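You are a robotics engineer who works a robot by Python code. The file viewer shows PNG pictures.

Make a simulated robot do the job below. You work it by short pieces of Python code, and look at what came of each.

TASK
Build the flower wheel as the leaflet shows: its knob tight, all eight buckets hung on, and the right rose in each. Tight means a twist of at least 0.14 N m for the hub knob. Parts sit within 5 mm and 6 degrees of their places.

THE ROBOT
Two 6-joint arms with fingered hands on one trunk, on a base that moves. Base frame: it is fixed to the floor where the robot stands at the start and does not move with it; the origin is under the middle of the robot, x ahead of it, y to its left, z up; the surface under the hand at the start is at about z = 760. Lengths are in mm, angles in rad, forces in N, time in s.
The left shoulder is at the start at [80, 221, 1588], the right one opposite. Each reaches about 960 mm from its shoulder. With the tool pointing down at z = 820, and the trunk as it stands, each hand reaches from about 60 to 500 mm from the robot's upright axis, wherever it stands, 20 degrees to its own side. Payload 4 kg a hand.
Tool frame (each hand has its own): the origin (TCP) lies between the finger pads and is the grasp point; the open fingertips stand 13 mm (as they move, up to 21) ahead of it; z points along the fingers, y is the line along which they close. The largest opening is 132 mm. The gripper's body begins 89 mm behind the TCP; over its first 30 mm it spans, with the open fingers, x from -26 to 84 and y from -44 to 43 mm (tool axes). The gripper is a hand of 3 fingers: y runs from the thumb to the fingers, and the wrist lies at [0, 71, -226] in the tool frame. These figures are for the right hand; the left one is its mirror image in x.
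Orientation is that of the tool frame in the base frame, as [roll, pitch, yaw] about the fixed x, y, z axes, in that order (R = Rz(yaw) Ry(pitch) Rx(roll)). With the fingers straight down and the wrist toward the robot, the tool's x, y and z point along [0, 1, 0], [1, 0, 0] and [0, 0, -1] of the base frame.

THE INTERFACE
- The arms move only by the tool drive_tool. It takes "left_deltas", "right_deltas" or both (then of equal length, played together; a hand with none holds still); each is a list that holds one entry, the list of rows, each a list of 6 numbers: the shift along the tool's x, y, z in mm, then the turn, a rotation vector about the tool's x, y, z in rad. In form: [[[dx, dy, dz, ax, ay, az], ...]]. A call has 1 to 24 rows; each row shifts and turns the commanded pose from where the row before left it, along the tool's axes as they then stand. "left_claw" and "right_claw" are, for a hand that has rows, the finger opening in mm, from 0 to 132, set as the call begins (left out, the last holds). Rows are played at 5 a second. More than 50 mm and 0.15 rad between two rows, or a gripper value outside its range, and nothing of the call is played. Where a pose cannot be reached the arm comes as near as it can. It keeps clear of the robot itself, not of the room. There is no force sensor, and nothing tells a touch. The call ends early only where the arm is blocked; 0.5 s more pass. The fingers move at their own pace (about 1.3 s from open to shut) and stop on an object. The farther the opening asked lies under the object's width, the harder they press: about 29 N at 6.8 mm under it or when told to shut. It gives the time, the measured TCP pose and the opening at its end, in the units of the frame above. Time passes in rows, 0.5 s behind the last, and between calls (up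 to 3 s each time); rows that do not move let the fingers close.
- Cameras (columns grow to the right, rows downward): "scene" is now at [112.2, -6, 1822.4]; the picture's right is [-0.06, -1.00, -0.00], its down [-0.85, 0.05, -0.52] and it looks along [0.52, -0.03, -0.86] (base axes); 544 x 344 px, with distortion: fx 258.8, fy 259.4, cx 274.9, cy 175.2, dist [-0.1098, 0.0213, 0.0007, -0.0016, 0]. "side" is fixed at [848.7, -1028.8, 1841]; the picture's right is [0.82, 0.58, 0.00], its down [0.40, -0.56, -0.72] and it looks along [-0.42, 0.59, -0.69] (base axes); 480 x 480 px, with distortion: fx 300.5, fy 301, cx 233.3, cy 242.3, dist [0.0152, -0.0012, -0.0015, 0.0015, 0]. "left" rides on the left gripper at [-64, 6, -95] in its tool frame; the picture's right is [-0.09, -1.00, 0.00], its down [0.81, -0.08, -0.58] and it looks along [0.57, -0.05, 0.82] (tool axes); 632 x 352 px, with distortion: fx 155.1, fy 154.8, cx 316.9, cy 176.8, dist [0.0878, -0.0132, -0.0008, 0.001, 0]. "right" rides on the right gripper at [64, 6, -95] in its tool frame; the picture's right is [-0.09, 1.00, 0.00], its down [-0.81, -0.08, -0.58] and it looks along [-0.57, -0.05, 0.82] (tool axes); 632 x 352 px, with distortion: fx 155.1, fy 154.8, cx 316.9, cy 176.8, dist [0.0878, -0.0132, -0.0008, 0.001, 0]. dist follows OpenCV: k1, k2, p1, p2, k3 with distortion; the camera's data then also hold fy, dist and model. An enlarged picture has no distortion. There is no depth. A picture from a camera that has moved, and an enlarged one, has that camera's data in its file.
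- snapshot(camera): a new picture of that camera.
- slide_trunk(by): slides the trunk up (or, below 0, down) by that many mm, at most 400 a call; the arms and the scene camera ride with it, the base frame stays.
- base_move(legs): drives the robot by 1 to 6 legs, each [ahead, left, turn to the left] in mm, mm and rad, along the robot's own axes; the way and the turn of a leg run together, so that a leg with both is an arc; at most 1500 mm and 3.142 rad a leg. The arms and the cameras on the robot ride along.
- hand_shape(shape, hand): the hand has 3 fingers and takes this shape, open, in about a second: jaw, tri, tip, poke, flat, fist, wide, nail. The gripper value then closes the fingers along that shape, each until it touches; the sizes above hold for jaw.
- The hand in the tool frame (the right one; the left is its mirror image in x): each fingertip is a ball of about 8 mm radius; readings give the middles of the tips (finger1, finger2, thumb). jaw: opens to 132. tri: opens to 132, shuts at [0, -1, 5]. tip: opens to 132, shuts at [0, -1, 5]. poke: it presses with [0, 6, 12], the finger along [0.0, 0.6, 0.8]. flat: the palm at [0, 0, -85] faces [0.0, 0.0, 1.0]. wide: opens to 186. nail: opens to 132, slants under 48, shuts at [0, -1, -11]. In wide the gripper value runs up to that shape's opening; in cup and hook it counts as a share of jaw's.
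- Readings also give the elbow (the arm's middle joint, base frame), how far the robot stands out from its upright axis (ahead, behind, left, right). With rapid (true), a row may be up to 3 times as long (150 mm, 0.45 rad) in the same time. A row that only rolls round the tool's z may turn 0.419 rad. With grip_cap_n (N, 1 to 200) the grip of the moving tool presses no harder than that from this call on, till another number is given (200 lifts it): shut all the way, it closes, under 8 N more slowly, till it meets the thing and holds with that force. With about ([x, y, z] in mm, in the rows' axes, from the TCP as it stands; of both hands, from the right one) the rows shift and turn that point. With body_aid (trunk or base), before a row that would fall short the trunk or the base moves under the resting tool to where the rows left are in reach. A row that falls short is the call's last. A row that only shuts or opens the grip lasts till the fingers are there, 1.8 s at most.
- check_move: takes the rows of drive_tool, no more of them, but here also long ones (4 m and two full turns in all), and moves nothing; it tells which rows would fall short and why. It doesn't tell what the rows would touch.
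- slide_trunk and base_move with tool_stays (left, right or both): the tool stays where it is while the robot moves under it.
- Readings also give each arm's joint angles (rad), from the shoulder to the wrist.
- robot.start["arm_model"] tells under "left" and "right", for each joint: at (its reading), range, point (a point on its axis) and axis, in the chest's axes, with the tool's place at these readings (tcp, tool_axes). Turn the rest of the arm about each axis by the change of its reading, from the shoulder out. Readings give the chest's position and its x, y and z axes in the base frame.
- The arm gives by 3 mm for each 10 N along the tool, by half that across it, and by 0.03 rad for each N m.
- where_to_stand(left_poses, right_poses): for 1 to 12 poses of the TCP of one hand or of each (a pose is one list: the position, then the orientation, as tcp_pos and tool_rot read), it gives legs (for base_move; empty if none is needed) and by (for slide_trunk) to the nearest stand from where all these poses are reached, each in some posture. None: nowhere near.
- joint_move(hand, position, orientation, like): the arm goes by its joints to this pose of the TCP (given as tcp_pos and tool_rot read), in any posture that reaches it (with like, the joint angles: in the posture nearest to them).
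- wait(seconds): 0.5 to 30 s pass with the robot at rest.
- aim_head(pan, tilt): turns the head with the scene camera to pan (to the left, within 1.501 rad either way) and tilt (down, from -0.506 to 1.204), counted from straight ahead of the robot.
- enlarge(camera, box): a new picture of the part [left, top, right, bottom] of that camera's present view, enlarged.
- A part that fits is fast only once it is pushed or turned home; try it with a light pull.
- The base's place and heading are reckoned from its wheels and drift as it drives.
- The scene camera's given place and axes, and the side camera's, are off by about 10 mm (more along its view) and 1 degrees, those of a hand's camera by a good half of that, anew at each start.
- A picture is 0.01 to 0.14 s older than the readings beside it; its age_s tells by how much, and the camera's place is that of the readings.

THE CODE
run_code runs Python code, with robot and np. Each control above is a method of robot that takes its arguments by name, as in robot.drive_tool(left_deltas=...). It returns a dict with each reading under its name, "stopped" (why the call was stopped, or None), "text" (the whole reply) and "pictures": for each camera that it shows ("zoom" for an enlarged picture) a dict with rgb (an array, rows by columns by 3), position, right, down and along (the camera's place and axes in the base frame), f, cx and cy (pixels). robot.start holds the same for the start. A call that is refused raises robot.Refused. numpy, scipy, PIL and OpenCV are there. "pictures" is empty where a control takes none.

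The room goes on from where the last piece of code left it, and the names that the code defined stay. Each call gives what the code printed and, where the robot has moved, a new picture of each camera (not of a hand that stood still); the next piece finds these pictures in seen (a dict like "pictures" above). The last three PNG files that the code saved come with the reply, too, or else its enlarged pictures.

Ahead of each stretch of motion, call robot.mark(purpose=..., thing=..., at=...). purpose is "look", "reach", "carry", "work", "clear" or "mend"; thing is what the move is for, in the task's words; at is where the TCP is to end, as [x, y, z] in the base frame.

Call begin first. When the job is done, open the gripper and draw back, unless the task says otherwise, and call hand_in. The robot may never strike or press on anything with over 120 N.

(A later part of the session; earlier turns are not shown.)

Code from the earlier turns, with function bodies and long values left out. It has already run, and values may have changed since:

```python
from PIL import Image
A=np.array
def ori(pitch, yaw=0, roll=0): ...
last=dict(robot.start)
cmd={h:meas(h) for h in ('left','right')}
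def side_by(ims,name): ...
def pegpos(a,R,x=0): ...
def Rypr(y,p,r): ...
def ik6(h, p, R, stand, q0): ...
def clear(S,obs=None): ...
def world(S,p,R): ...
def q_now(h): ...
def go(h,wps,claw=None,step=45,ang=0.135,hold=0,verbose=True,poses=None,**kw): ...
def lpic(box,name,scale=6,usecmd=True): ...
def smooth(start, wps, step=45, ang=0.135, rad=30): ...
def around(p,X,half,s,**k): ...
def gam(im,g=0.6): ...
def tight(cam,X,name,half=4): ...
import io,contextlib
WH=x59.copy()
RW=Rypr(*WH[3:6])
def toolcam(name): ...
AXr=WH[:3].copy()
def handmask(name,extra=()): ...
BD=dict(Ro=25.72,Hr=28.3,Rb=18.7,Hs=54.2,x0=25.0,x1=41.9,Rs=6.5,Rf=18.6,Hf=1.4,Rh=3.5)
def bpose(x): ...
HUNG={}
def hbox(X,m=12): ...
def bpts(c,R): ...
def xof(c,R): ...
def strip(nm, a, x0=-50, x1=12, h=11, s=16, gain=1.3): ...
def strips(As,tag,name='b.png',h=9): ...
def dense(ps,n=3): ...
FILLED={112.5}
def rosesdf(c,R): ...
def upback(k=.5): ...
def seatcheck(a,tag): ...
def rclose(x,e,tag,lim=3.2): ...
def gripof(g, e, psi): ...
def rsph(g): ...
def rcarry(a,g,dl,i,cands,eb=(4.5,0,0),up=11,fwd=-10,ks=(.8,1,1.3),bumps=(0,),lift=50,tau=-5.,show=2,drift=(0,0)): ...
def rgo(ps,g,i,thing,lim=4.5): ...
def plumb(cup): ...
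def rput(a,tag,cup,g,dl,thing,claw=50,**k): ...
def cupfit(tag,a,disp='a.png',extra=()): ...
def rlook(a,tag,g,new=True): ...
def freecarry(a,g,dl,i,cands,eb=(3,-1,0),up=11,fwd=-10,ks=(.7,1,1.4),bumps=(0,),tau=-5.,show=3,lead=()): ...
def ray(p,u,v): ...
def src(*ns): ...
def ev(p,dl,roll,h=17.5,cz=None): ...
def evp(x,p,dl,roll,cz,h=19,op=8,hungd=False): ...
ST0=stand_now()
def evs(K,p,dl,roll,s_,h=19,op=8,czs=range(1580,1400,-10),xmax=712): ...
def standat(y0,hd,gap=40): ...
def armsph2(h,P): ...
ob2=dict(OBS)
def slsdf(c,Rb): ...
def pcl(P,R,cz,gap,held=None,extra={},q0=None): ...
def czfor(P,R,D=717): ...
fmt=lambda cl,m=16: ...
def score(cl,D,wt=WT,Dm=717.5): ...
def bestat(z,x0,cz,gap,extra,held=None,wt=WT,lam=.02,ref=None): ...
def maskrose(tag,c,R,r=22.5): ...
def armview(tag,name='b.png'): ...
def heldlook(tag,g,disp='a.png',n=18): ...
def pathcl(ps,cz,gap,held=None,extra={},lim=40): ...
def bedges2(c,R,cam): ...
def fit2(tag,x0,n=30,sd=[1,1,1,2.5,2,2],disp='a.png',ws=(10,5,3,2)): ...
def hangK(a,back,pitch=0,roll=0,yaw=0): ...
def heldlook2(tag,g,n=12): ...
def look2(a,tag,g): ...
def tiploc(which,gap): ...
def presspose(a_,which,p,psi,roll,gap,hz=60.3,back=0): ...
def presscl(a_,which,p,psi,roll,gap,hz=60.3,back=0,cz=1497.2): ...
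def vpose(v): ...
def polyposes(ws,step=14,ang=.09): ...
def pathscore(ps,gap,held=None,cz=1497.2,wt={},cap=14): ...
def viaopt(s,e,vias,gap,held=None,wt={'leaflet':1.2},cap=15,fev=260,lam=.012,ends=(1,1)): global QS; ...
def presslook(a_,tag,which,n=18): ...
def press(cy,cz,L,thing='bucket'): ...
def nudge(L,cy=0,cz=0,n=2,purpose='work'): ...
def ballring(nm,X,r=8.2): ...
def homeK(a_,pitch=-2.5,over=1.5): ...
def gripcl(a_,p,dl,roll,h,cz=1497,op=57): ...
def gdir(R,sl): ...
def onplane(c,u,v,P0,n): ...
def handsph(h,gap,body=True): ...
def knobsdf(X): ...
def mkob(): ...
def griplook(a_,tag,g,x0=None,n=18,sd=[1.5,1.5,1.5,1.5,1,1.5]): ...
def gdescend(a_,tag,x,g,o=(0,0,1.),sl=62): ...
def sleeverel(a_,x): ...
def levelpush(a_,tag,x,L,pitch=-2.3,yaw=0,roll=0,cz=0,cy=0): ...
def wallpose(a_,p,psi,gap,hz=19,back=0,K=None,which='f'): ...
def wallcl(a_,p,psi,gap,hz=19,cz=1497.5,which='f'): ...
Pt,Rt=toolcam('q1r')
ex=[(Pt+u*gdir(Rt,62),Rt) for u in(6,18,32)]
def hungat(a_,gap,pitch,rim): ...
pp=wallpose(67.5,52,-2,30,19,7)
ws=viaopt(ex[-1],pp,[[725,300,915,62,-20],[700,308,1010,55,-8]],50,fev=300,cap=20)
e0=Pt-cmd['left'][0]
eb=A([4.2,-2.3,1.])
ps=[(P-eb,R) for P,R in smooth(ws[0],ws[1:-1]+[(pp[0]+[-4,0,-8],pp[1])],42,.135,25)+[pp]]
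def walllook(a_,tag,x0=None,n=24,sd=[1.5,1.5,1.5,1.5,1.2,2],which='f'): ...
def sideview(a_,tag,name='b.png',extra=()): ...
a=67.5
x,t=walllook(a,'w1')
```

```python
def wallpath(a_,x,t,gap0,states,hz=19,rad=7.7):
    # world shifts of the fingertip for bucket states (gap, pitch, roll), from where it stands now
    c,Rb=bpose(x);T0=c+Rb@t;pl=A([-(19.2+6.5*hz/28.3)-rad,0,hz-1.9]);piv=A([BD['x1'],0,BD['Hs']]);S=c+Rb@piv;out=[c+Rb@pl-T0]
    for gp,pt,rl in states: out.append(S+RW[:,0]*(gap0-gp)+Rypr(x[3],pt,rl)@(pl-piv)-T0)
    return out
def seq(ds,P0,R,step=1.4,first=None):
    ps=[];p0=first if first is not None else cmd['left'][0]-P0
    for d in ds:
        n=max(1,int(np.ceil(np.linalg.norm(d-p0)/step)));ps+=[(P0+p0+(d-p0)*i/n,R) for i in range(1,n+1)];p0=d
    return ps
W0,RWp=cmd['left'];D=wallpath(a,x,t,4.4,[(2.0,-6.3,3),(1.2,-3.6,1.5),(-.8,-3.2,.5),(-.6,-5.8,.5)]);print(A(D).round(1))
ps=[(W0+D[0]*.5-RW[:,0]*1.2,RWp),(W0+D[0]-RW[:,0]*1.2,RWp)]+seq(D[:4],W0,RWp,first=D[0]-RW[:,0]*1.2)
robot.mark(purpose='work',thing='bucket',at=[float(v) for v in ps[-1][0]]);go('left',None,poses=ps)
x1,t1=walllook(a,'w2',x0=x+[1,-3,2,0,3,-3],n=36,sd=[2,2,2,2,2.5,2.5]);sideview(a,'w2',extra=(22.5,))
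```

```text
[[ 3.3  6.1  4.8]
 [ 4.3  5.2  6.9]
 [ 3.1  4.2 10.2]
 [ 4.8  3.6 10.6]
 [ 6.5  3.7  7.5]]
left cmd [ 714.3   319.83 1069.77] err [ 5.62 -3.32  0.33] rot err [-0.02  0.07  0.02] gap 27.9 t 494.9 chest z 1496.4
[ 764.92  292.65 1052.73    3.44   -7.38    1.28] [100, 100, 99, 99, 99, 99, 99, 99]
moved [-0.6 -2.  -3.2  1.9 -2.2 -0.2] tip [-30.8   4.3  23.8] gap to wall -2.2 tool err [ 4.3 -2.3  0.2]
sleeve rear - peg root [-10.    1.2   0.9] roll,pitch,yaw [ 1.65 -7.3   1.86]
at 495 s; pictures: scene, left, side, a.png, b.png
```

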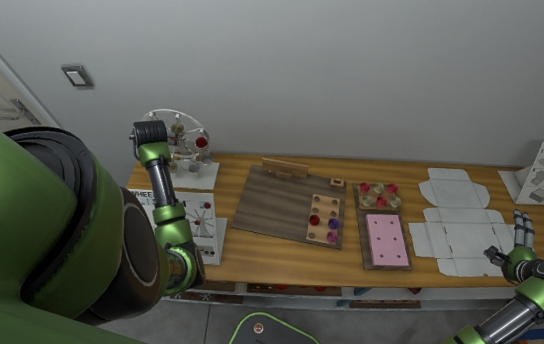

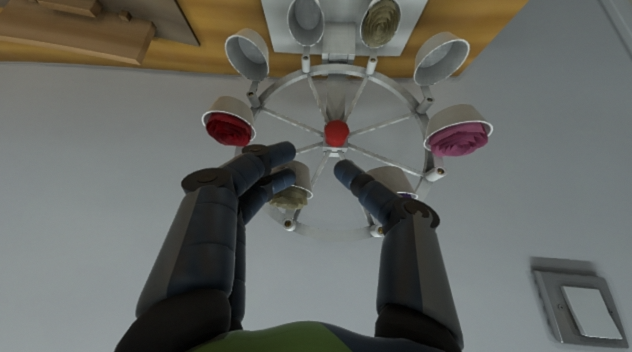

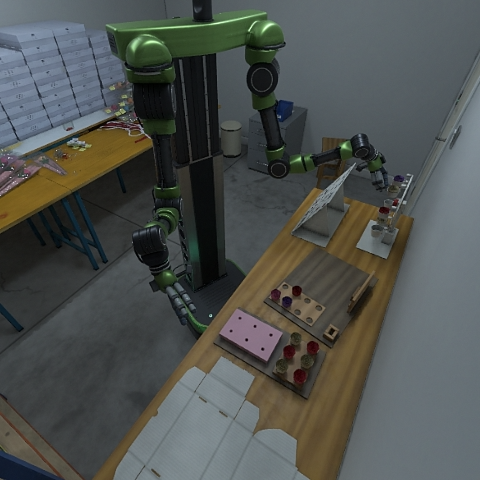

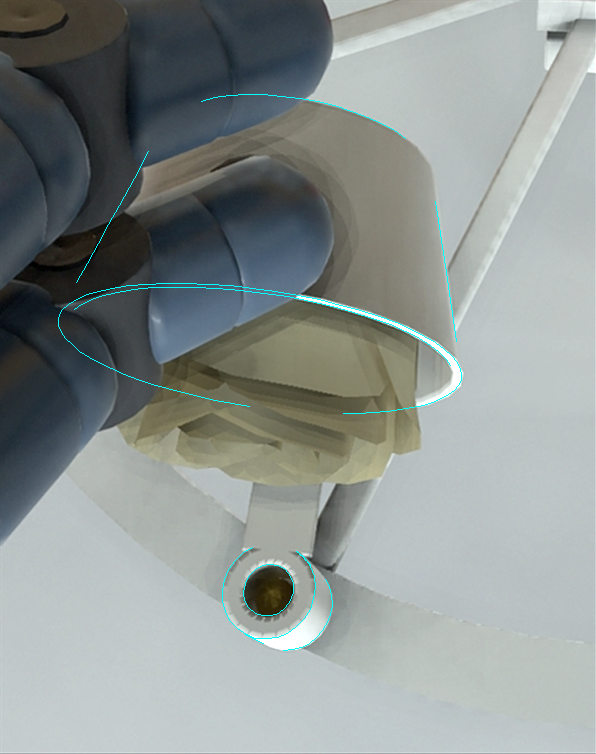

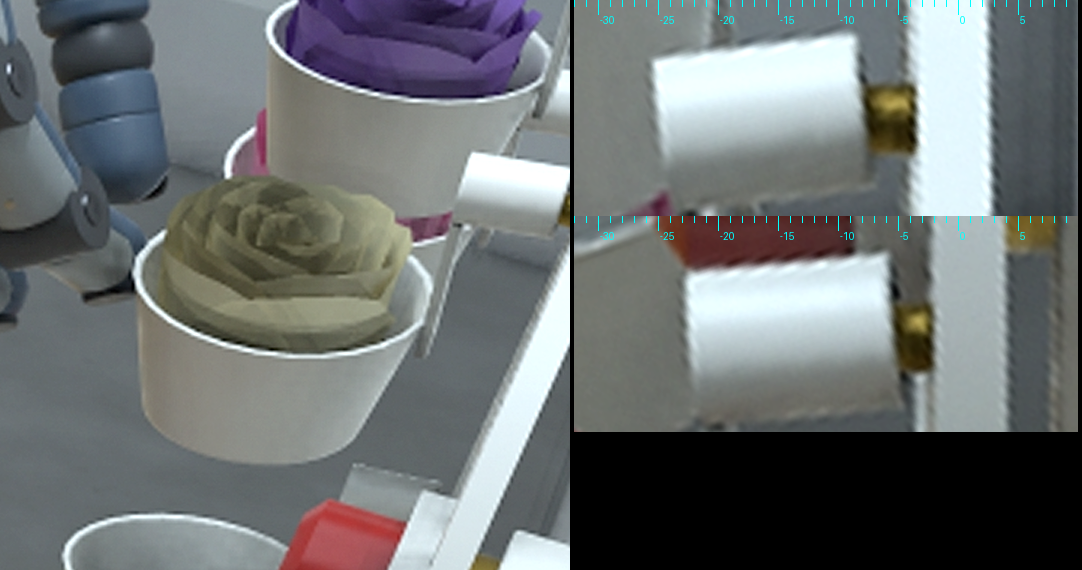

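```python
HUNG[67.5]=bpose(x1-[1.4,0,0,0,0,0]);mkob();Pt,Rt=toolcam('w2')
for p,psi in((40,10),(46,10),(52,5),(46,0)): print(p,psi,fmt(presscl(67.5,'t',p,psi,90,28,61.5)[0],25))
pp=presspose(67.5,'t',46,10,90,28,61.5,6);L1=(Pt+RW@[-9,0,1],Rt);print(L1[0],pp[0])
ws=viaopt(L1,pp,[[718,300,1105,50,3],[745,275,1128,47,8]],28,fev=300,cap=12)
```

```text
40 10 {'wheel': 20, 'own': 11}
46 10 {'wheel': 20, 'own': 11}
52 5 {'wheel': 19, 'own': 10}
46 0 {'wheel': 19, 'own': 10}
[ 709.56  317.32 1070.94] [ 767.38  268.68 1118.72]
[[697.0, 300.0, 1115.0, 52.0, -2.0], [749.0, 281.0, 1120.0, 49.0, 5.0]] ({'wheel': (19.5, 15), 'h67.5': (6.4, 0)}, 489, np.float64(0.0), array([-1.35, -1.2 ]))
at 495 s; pictures: none, as the robot has not moved
```

```python
w=[vpose([711,304,1106,51,0]),vpose([742,282,1122,48,6]),pp];pw=smooth(L1,w,30,.135,15);print(pathcl(dense([L1]+pw,3),1496.5,28,lim=20))
e0=Pt-cmd['left'][0];P,R=cmd['left'];ps=[(P+RW@A([-u,0,0]),R) for u in(1,2,3.2,5)]+[(L1[0]-e0,L1[1])]+[(P_-A([4.5,-2.5,.3]),R_) for P_,R_ in pw]
robot.mark(purpose='reach',thing='bucket',at=[float(v) for v in ps[-1][0]]);go('left',None,poses=ps)
x,t=presslook(a,'w3','t');sleeverel(a,x)
```

```text
({'wheel': (13.8, 11), 'h67.5': (4.8, 0)}, 493, np.float64(0.0), array([-1.35, -1.21]))
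left cmd [ 762.88  271.18 1118.42] err [ 7.59 -3.93 -2.92] rot err [ 0.05  0.12 -0.03] gap 27.9 t 497.3 chest z 1496.4
[ 764.47  294.14 1054.16    3.01   -8.12    2.13] [84, 83, 81, 81, 80, 80, 79, 79]
bucket-nominal [ 0.9  1.5  1.4 -0.4 -0.7  0.9] tip in bucket frame [10.6  1.5 58.8] gap to face 6.1 tool err [ 5.8 -2.  -1.9]
sleeve rear - peg root [-11.1   1.6   2.8] roll,pitch,yaw [ 2.5  -8.01  1.5 ]
at 497 s; pictures: scene, left, side, a.png, b.png
```

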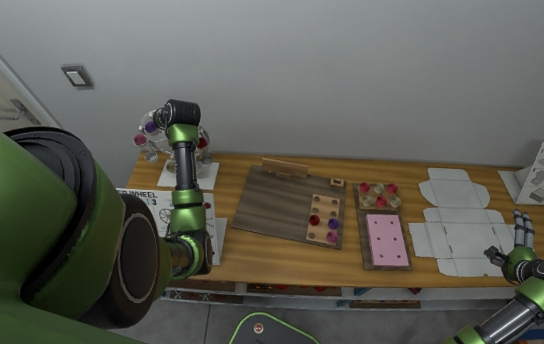

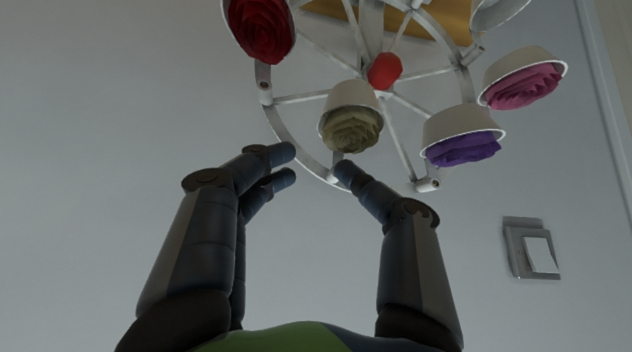

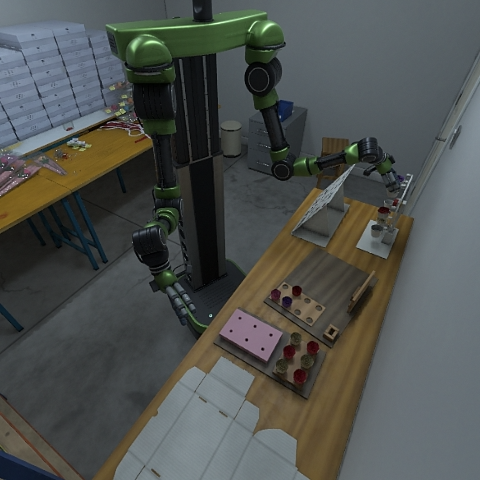

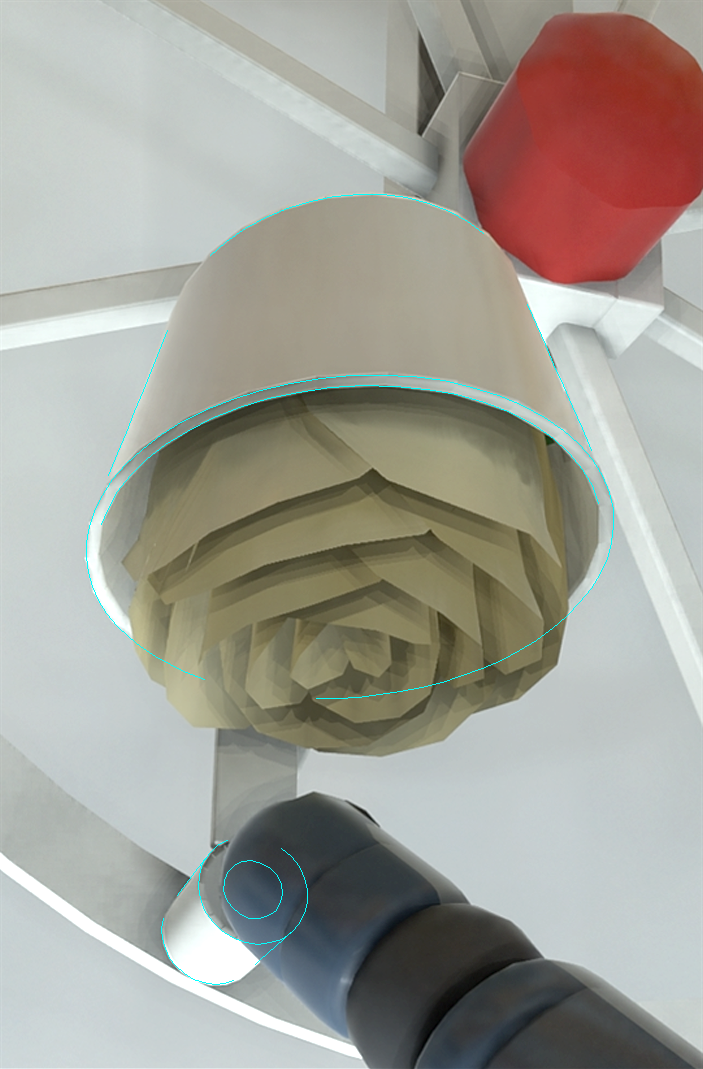

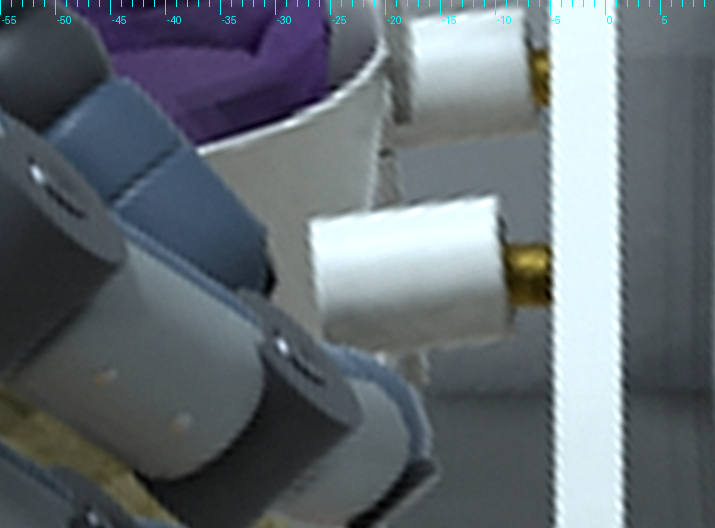

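```python
P,R=cmd['left'];ps=[(P+RW@A(v),R) for v in([.5,-1,4.3],[2.5,-1,4.6],[4,-1,4.6],[5.5,-1,4.6],[7,-1,4.7],[8.5,-1,4.8],[10,-1,4.9])]
robot.mark(purpose='work',thing='bucket',at=[float(v) for v in ps[-1][0]]);go('left',None,poses=ps)
def pstrip(a_,tag,others=(),name='b.png'):
    tight('side',AXr+RW@pegpos(a_,130,-22),tag);i1=strip(tag,a_,x0=-42,x1=12,h=18,s=12);ims=[]
    for b in others: tight('side',AXr+RW@pegpos(b,130,-20),tag+'e');ims.append(A(strip(tag+'e',b,x0=-32,x1=10,h=9,s=12)))
    side_by([i1]+([Image.fromarray(np.vstack(ims))] if ims else []),name)
pstrip(a,'w4',(22.5,-22.5))
```

```text
left cmd [ 772.9   270.48 1123.32] err [ 6.66 -5.17 -1.72] rot err [ 0.05  0.12 -0.15] gap 28.8 t 499.3 chest z 1496.4
at 499 s; pictures: scene, left, side, b.png
```

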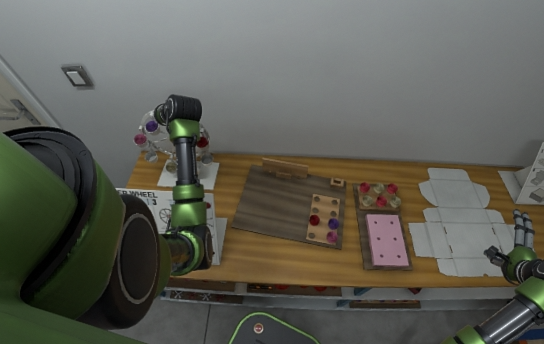

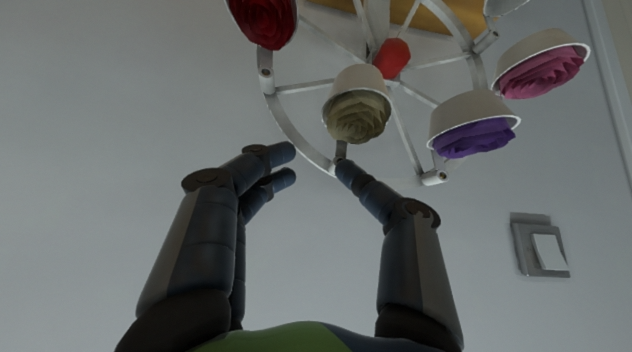

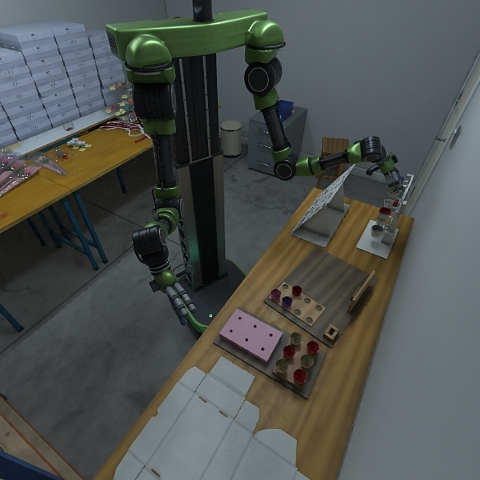

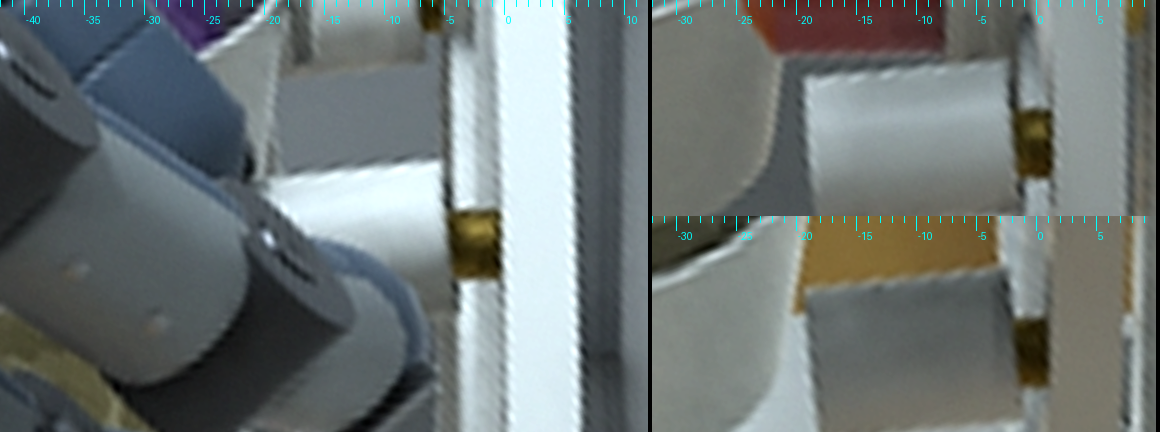

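```python
nudge(2.5,0,.3,n=2);pstrip(a,'w5',(22.5,-22.5))
x,t=walllook(a,'w5',x0=x+[4,0,0,0,0,0],which='t')
```

```text
left cmd [ 775.4   270.55 1123.62] err [ 6.26 -4.45 -0.62] rot err [ 0.05  0.12 -0.15] gap 28.6 t 500.4 chest z 1496.4
[ 768.64  290.81 1053.99    3.14   -5.88    0.95] [79, 78, 78, 77, 77, 77, 77, 77]
moved [ 0.2 -3.3 -0.2  0.1  2.2 -1.2] tip [17.3  2.3 65.4] gap to wall -25.4 tool err [ 4.9 -2.7 -0.1]
sleeve rear - peg root [-4.8 -0.6  1.3] roll,pitch,yaw [ 1.25 -5.82  1.53]
at 500 s; pictures: scene, side, b.png, a.png
```

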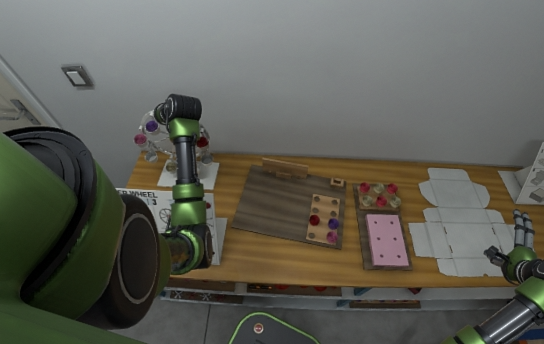

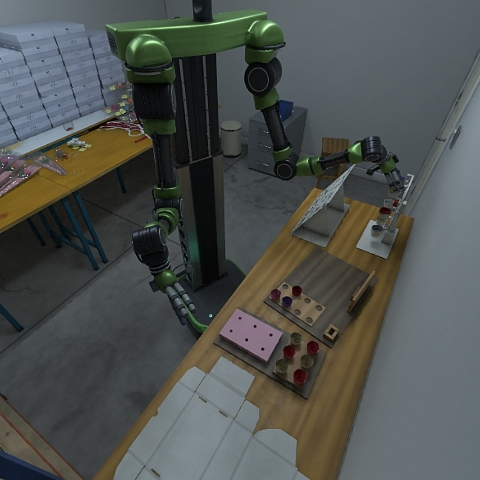

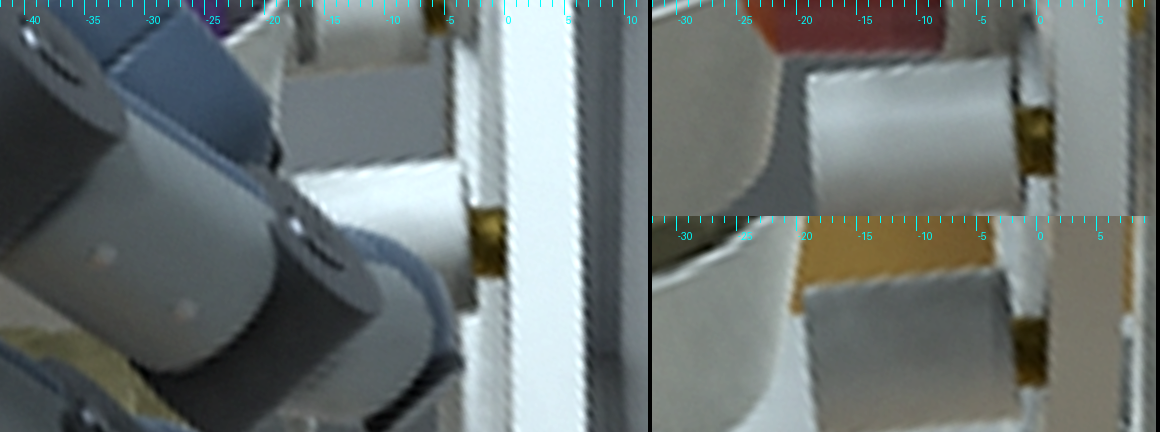

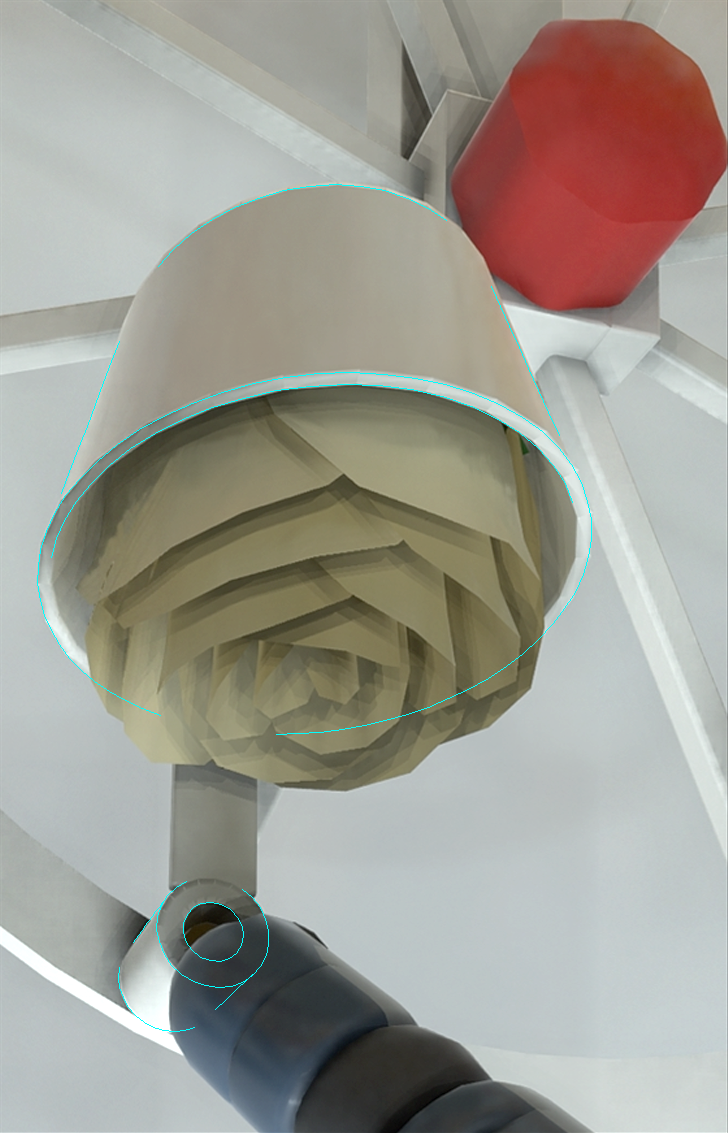

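```python
nudge(2.6,0,0,n=3);pstrip(a,'w6',(22.5,-22.5))
x,t=walllook(a,'w6',x0=x+[2,0,0,0,0,0],which='t')
```

```text
left cmd [ 778.    270.63 1123.62] err [ 4.98 -0.94 -1.42] rot err [ 0.05  0.12 -0.15] gap 28.0 t 501.4 chest z 1496.4
[ 769.45  288.83 1054.27    3.14   -4.87   -2.43] [81, 81, 81, 80, 79, 79, 79, 79]
moved [-1.2 -2.   0.3 -0.   1.  -3.4] tip [17.1  1.7 65. ] gap to wall -25.6 tool err [ 3.9 -1.4 -0.5]
sleeve rear - peg root [-3.1  0.6  0.9] roll,pitch,yaw [-2.18 -4.95  1.38]
at 502 s; pictures: scene, side, b.png, a.png
```

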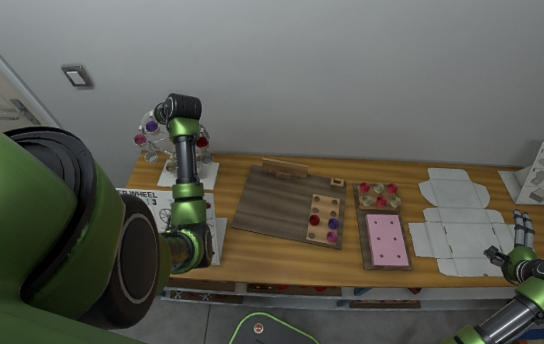

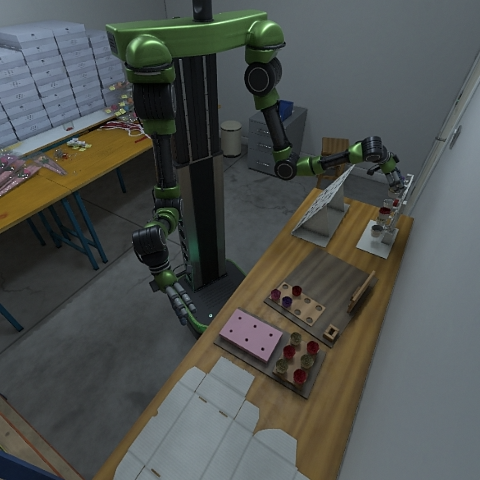

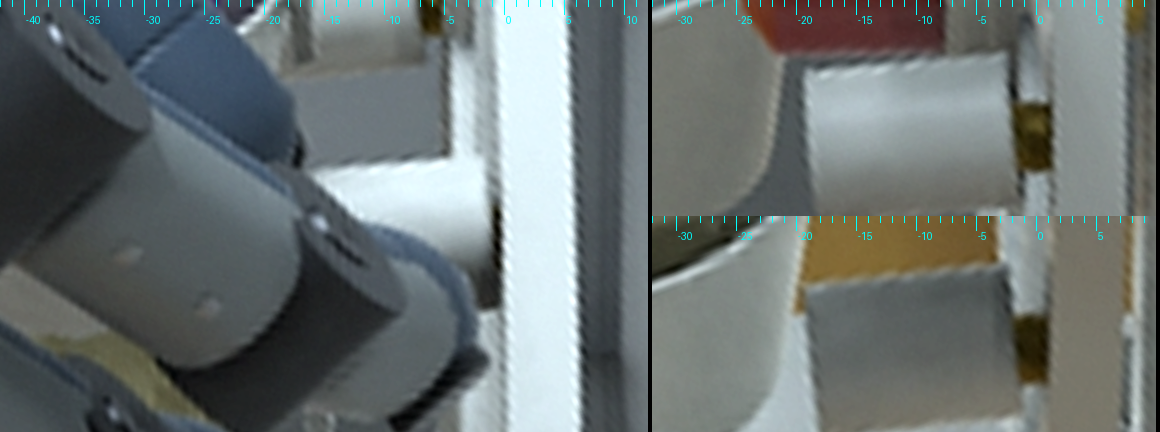

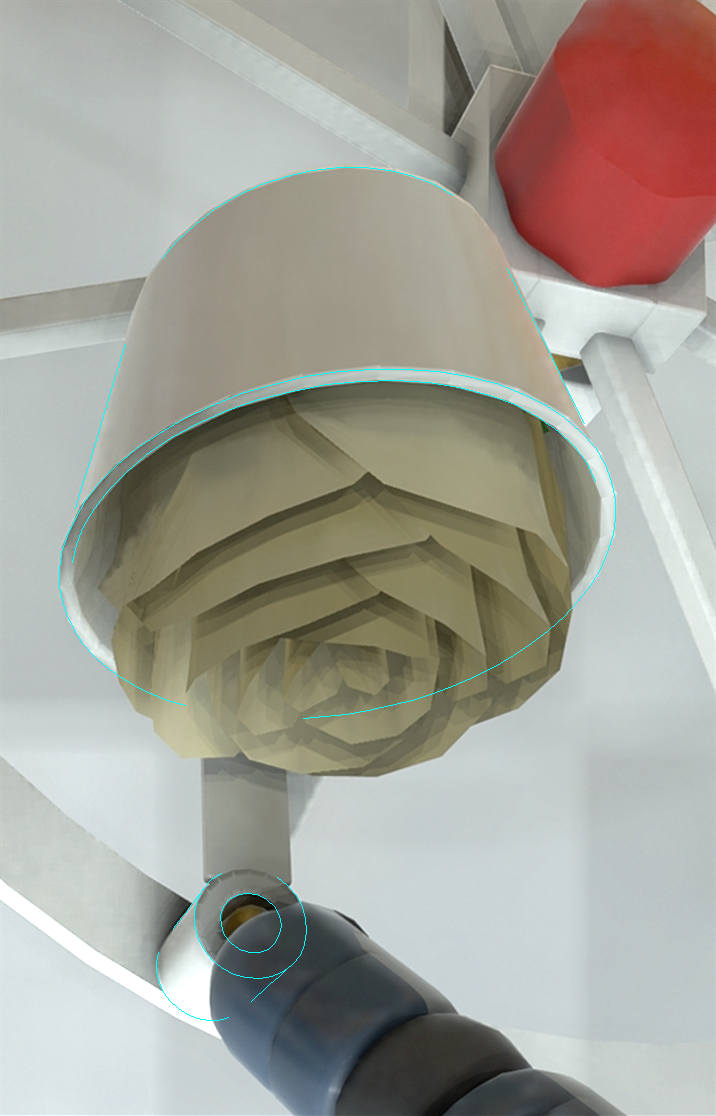

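```python
def easeoff(L,step=1.1,more=4,cy=0,cz=0):
    P,R=cmd['left'];n=int(np.ceil(L/step));ps=[(P+RW@A([-L,cy,cz])*i/n,R) for i in range(1,n+1)]+[(P+RW@A([-L-more,cy,cz]),R)]
    robot.mark(purpose='clear',thing='bucket',at=[float(v) for v in ps[-1][0]]);go('left',None,poses=ps)
easeoff(7.5,cy=-.5);x,t=walllook(a,'w7',x0=x+[-3,2,0,0,-1,2],which='t');HUNG[a]=bpose(x);strips([67.5,22.5,-22.5,-67.5,112.5,157.5,-112.5,-157.5],'k17','b.png')
```

```text
left cmd [ 766.52  269.79 1123.62] err [ 5.05 -3.04 -1.92] rot err [ 0.12 -0.04 -0.11] gap 28.9 t 503.6 chest z 1496.4
[ 766.01  291.66 1053.39    2.19   -5.77   -0.66] [77, 71, 71, 69, 68, 67, 67, 67]
moved [-0.4  0.8 -0.9 -1.   0.1 -0.2] tip [10.1 -0.  66.4] gap to wall -33.0 tool err [ 4.7 -2.1 -0.6]
sleeve rear - peg root [-7.3  1.2  0.6] roll,pitch,yaw [-0.42 -5.78  0.5 ]
at 504 s; pictures: scene, left, side, a.png, b.png
```

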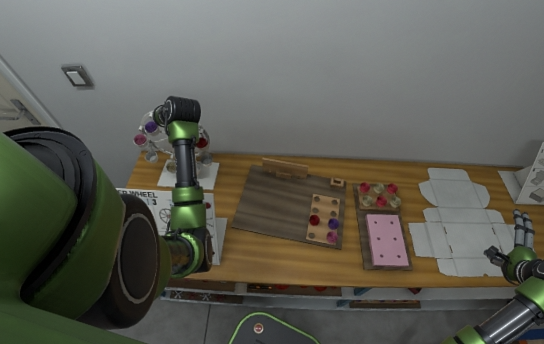

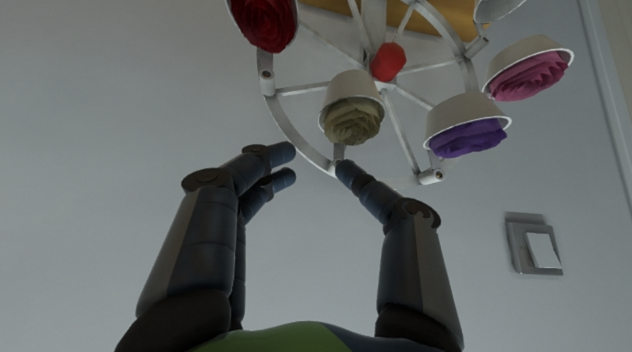

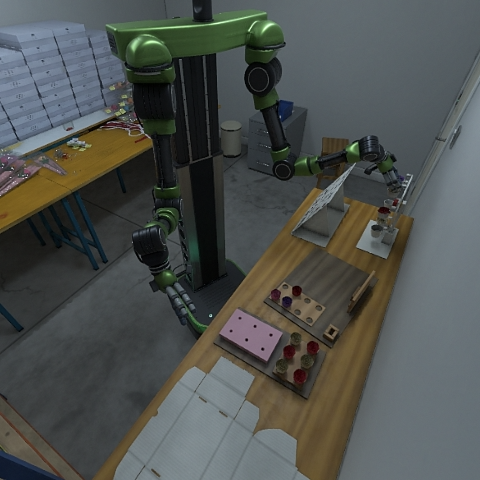

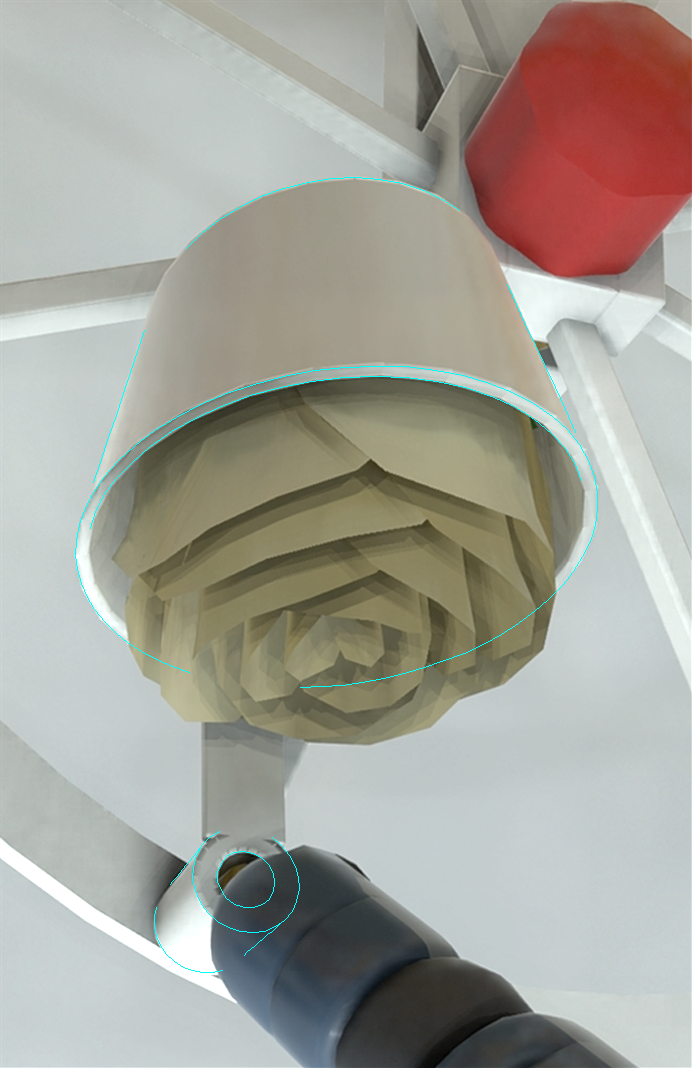

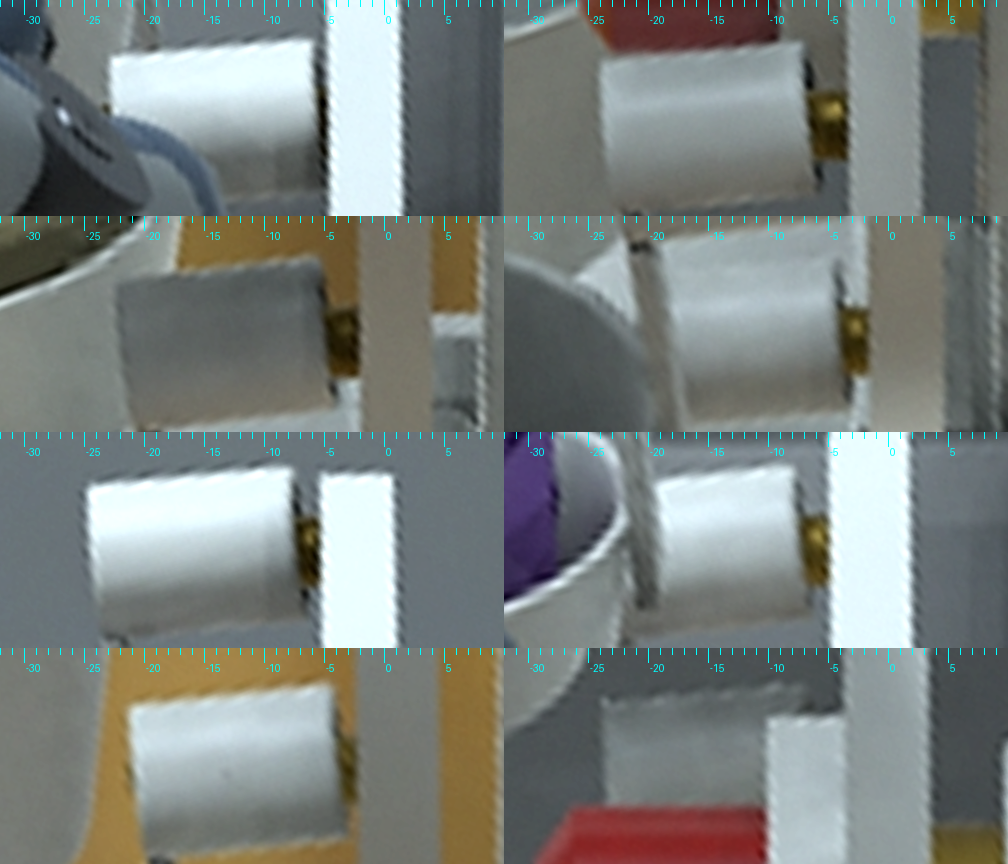

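```python
HUNG[22.5]=hungat(22.5,3.2,-7.4,-3.4);c_,R_=HUNG[22.5];HUNG[22.5]=(c_+[-1.2,1,.5],R_);mkob();Pt,Rt=toolcam('w7');a=22.5
print(fmt(presscl(a,'t',46,10,90,28,63.8)[0],25),fmt(presscl(a,'t',46,10,90,28,63.8,back=-9)[0],25))
pp=presspose(a,'t',46,10,90,28,63.8,6);print(Pt,pp[0]);ws=viaopt((Pt,Rt),pp,[[762,215,1118,46,10],[762,196,1080,46,10]],28,fev=200,cap=12)
```

```text
{'wheel': 18, 'h67.5': 17, 'own': 12} {'wheel': 11, 'h67.5': 13, 'own': 6}
[ 771.23  267.65 1122.99] [ 772.7   199.19 1049.64]
[[767.0, 221.0, 1110.0, 46.0, 10.0], [768.0, 204.0, 1074.0, 46.0, 10.0]] ({'wheel': (12.6, 0), 'h22.5': (9.3, 14), 'h67.5': (8.1, 0)}, 518, np.float64(0.0), array([-1.4 , -1.32]))
at 504 s; pictures: none, as the robot has not moved
```

```python
eb=A([4.7,-2.3,.3]);ps=[(P-eb,R) for P,R in [vpose([766,240,1122,46,10]),vpose([764,208,1104,46,10]),vpose([766,200,1072,46,10]),pp]]
print(pathcl(dense([(Pt,Rt)]+[(P+eb,R) for P,R in ps],4),1496.4,28,lim=20))
robot.mark(purpose='reach',thing='bucket',at=[float(v) for v in ps[-1][0]]);go('left',None,poses=ps)
x,t=walllook(a,'w8',which='t');pstrip(a,'w8d')
```

```text
({'wheel': (10.9, 15), 'h22.5': (6.3, 15), 'h67.5': (9.3, 0)}, 522, np.float64(0.0), array([-1.41, -1.31]))
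left cmd [ 768.    201.49 1049.34] err [ 4.61 -4.05 -1.64] rot err [ 0.12 -0.04 -0.11] gap 28.9 t 504.9 chest z 1496.4
[769.63 217.66 981.69   0.63  -7.56  -4.68] [89, 88, 88, 87, 86, 86, 85, 84]
moved [ 0.4 -4.4  0.3 -1.  -0.2 -4.7] tip [ 8.6  0.7 64.3] gap to wall -34.0 tool err [ 3.5 -2.7 -0.6]
sleeve rear - peg root [-7.6  0.4  0.1] roll,pitch,yaw [-4.48 -7.63 -1.33]
at 505 s; pictures: scene, left, side, a.png, b.png
```

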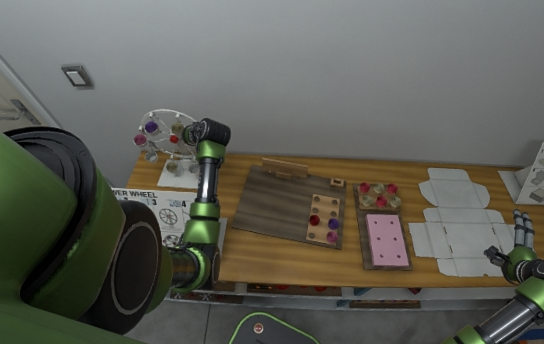

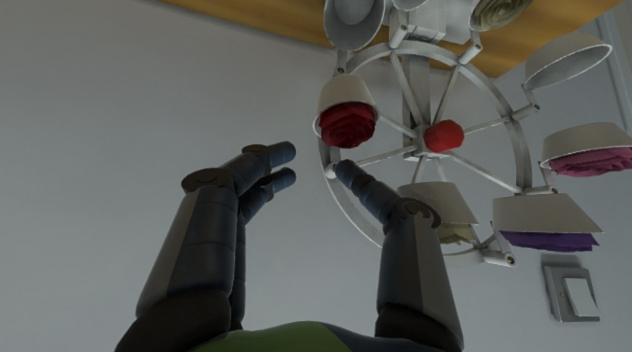

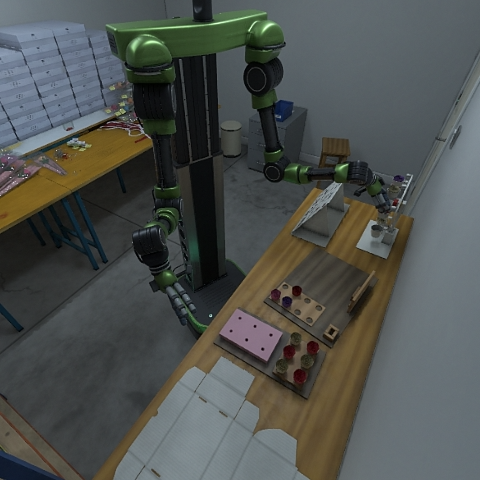

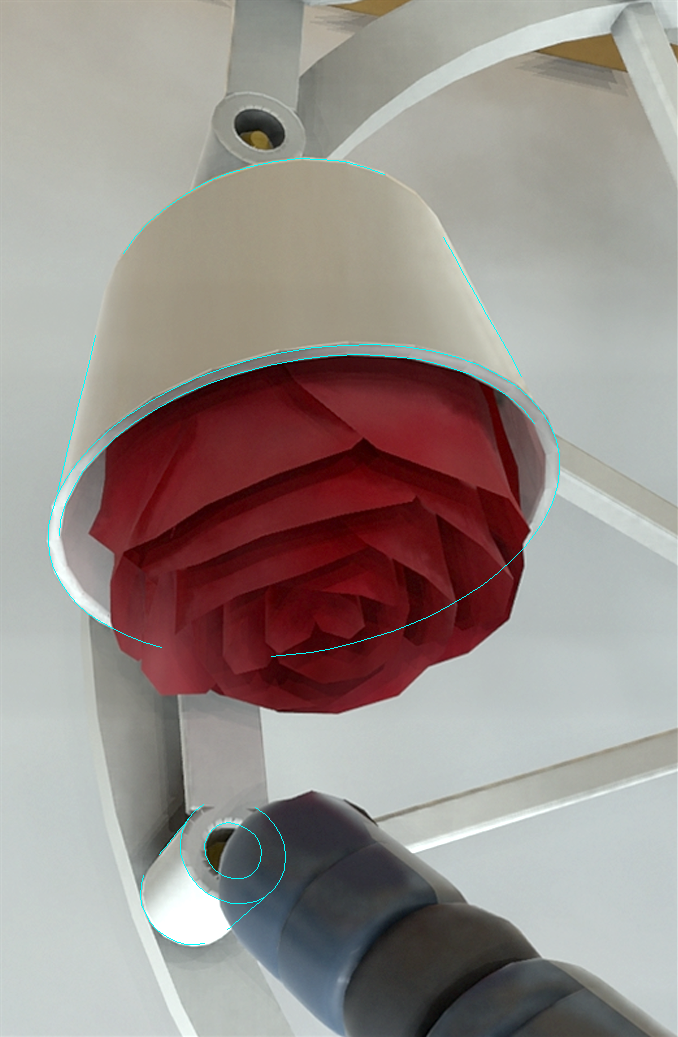

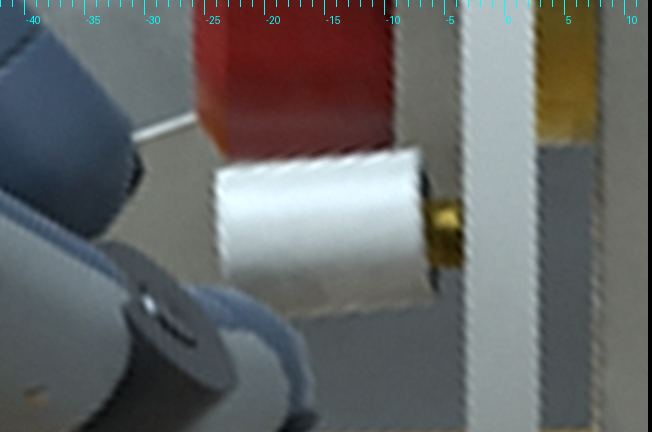

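```python
def press2(free,L,cy=0,cz=0,dy=0,step=1.7):
    P,R=cmd['left'];n=int(np.ceil((L-free+1)/step));ps=[(P+RW@A([free-1,cy,cz]),R)]+[(P+RW@A([free-1+(L-free+1)*i/n,cy+dy*i/n,cz]),R) for i in range(1,n+1)]
    robot.mark(purpose='work',thing='bucket',at=[float(v) for v in ps[-1][0]]);go('left',None,poses=ps)
press2(6.2,15,cy=-.3,cz=.4,dy=-.8);pstrip(a,'w9',(67.5,-22.5));x,t=walllook(a,'w9',x0=x+[6,2,0,0,2,2],which='t',n=36,sd=[2,2,2,2,2,3])
```

```text
left cmd [ 783.02  200.83 1049.75] err [ 4.68 -3.76 -1.85] rot err [ 0.14  0.08 -0.01] gap 28.8 t 506.7 chest z 1496.4
[772.15 212.25 984.36   2.02  -2.33  -7.88] [85, 76, 72, 70, 68, 68, 63, 61]
moved [-3.5 -7.4  2.7  1.4  3.2 -5.2] tip [16.4  1.2 61.4] gap to wall -25.4 tool err [ 3.7 -2.6 -0.9]
sleeve rear - peg root [-0.1 -1.2 -0.9] roll,pitch,yaw [-7.76 -2.56  0.2 ]
at 507 s; pictures: scene, left, side, b.png, a.png
```

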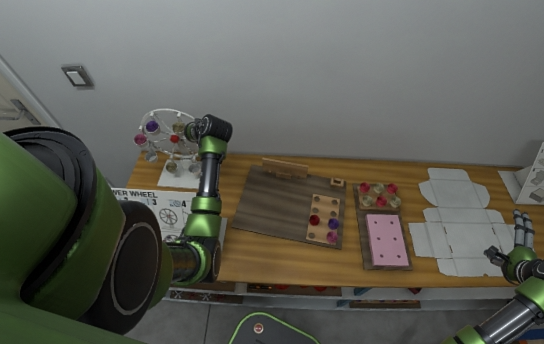

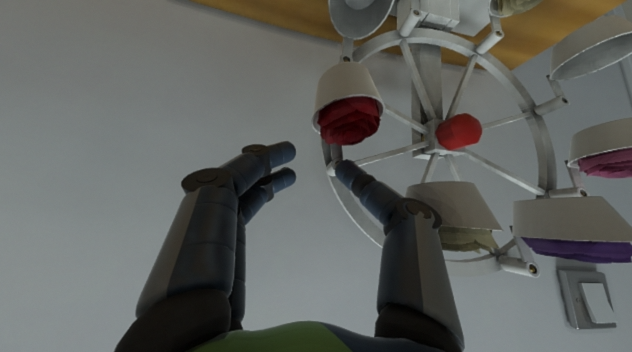

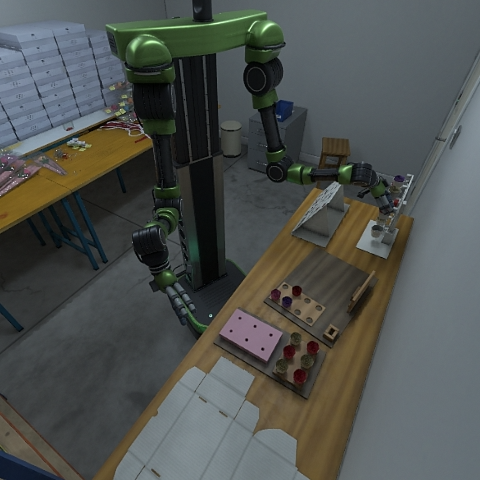

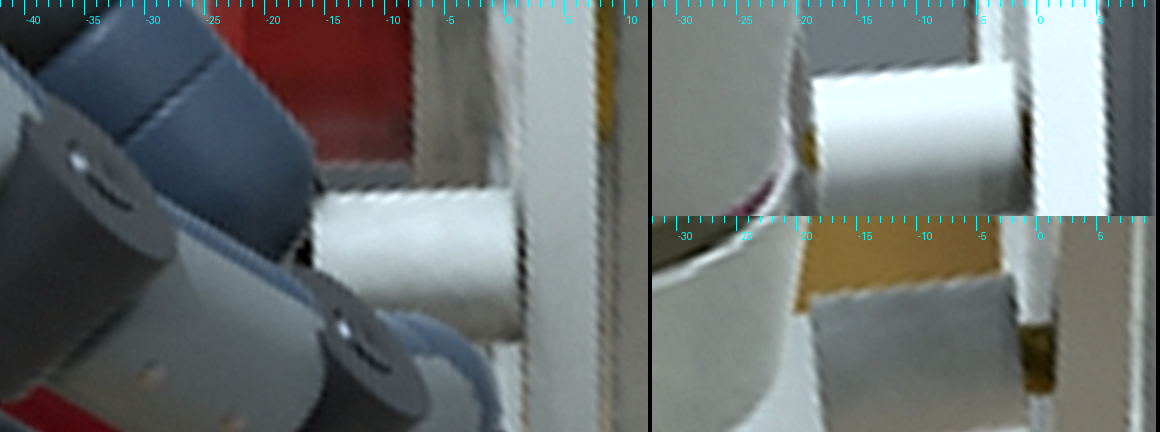

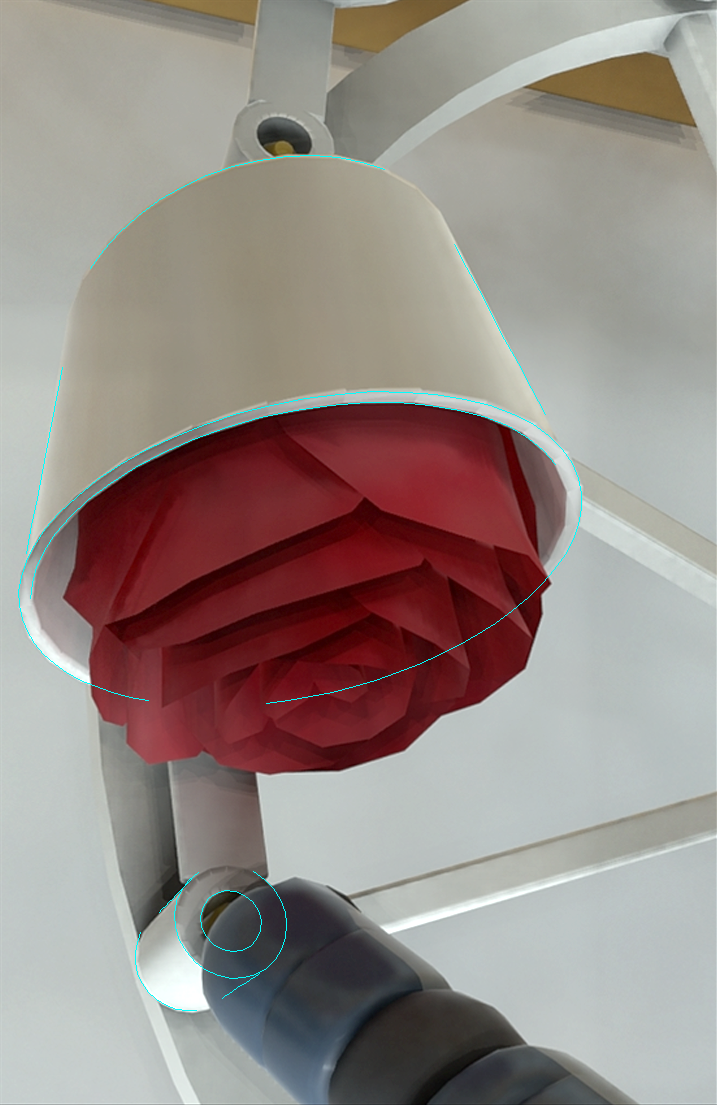

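```python
easeoff(8,cy=-.5);x,t=walllook(a,'w10',x0=A([770,219,983,1.5,-6,-3]),which='t',n=36,sd=[2,2,2,2,2,3]);HUNG[a]=bpose(x);strips([67.5,22.5,-22.5,-67.5,112.5,157.5,-112.5,-157.5],'k18','b.png')
```

```text
left cmd [ 771.04  199.98 1049.75] err [ 6.66 -4.36 -1.25] rot err [ 0.14  0.08 -0.07] gap 29.5 t 509.1 chest z 1496.4
[770.33 220.95 983.2    0.94  -6.42  -2.79] [73, 73, 73, 73, 72, 72, 71, 71]
moved [ 0.3  1.9  0.2 -0.6 -0.4  0.2] tip [11.5 -2.5 61.8] gap to wall -30.3 tool err [ 4.7 -2.5 -0.5]
sleeve rear - peg root [-5.7  2.1  1.1] roll,pitch,yaw [-2.6  -6.46 -0.87]
at 509 s; pictures: scene, left, side, a.png, b.png
```

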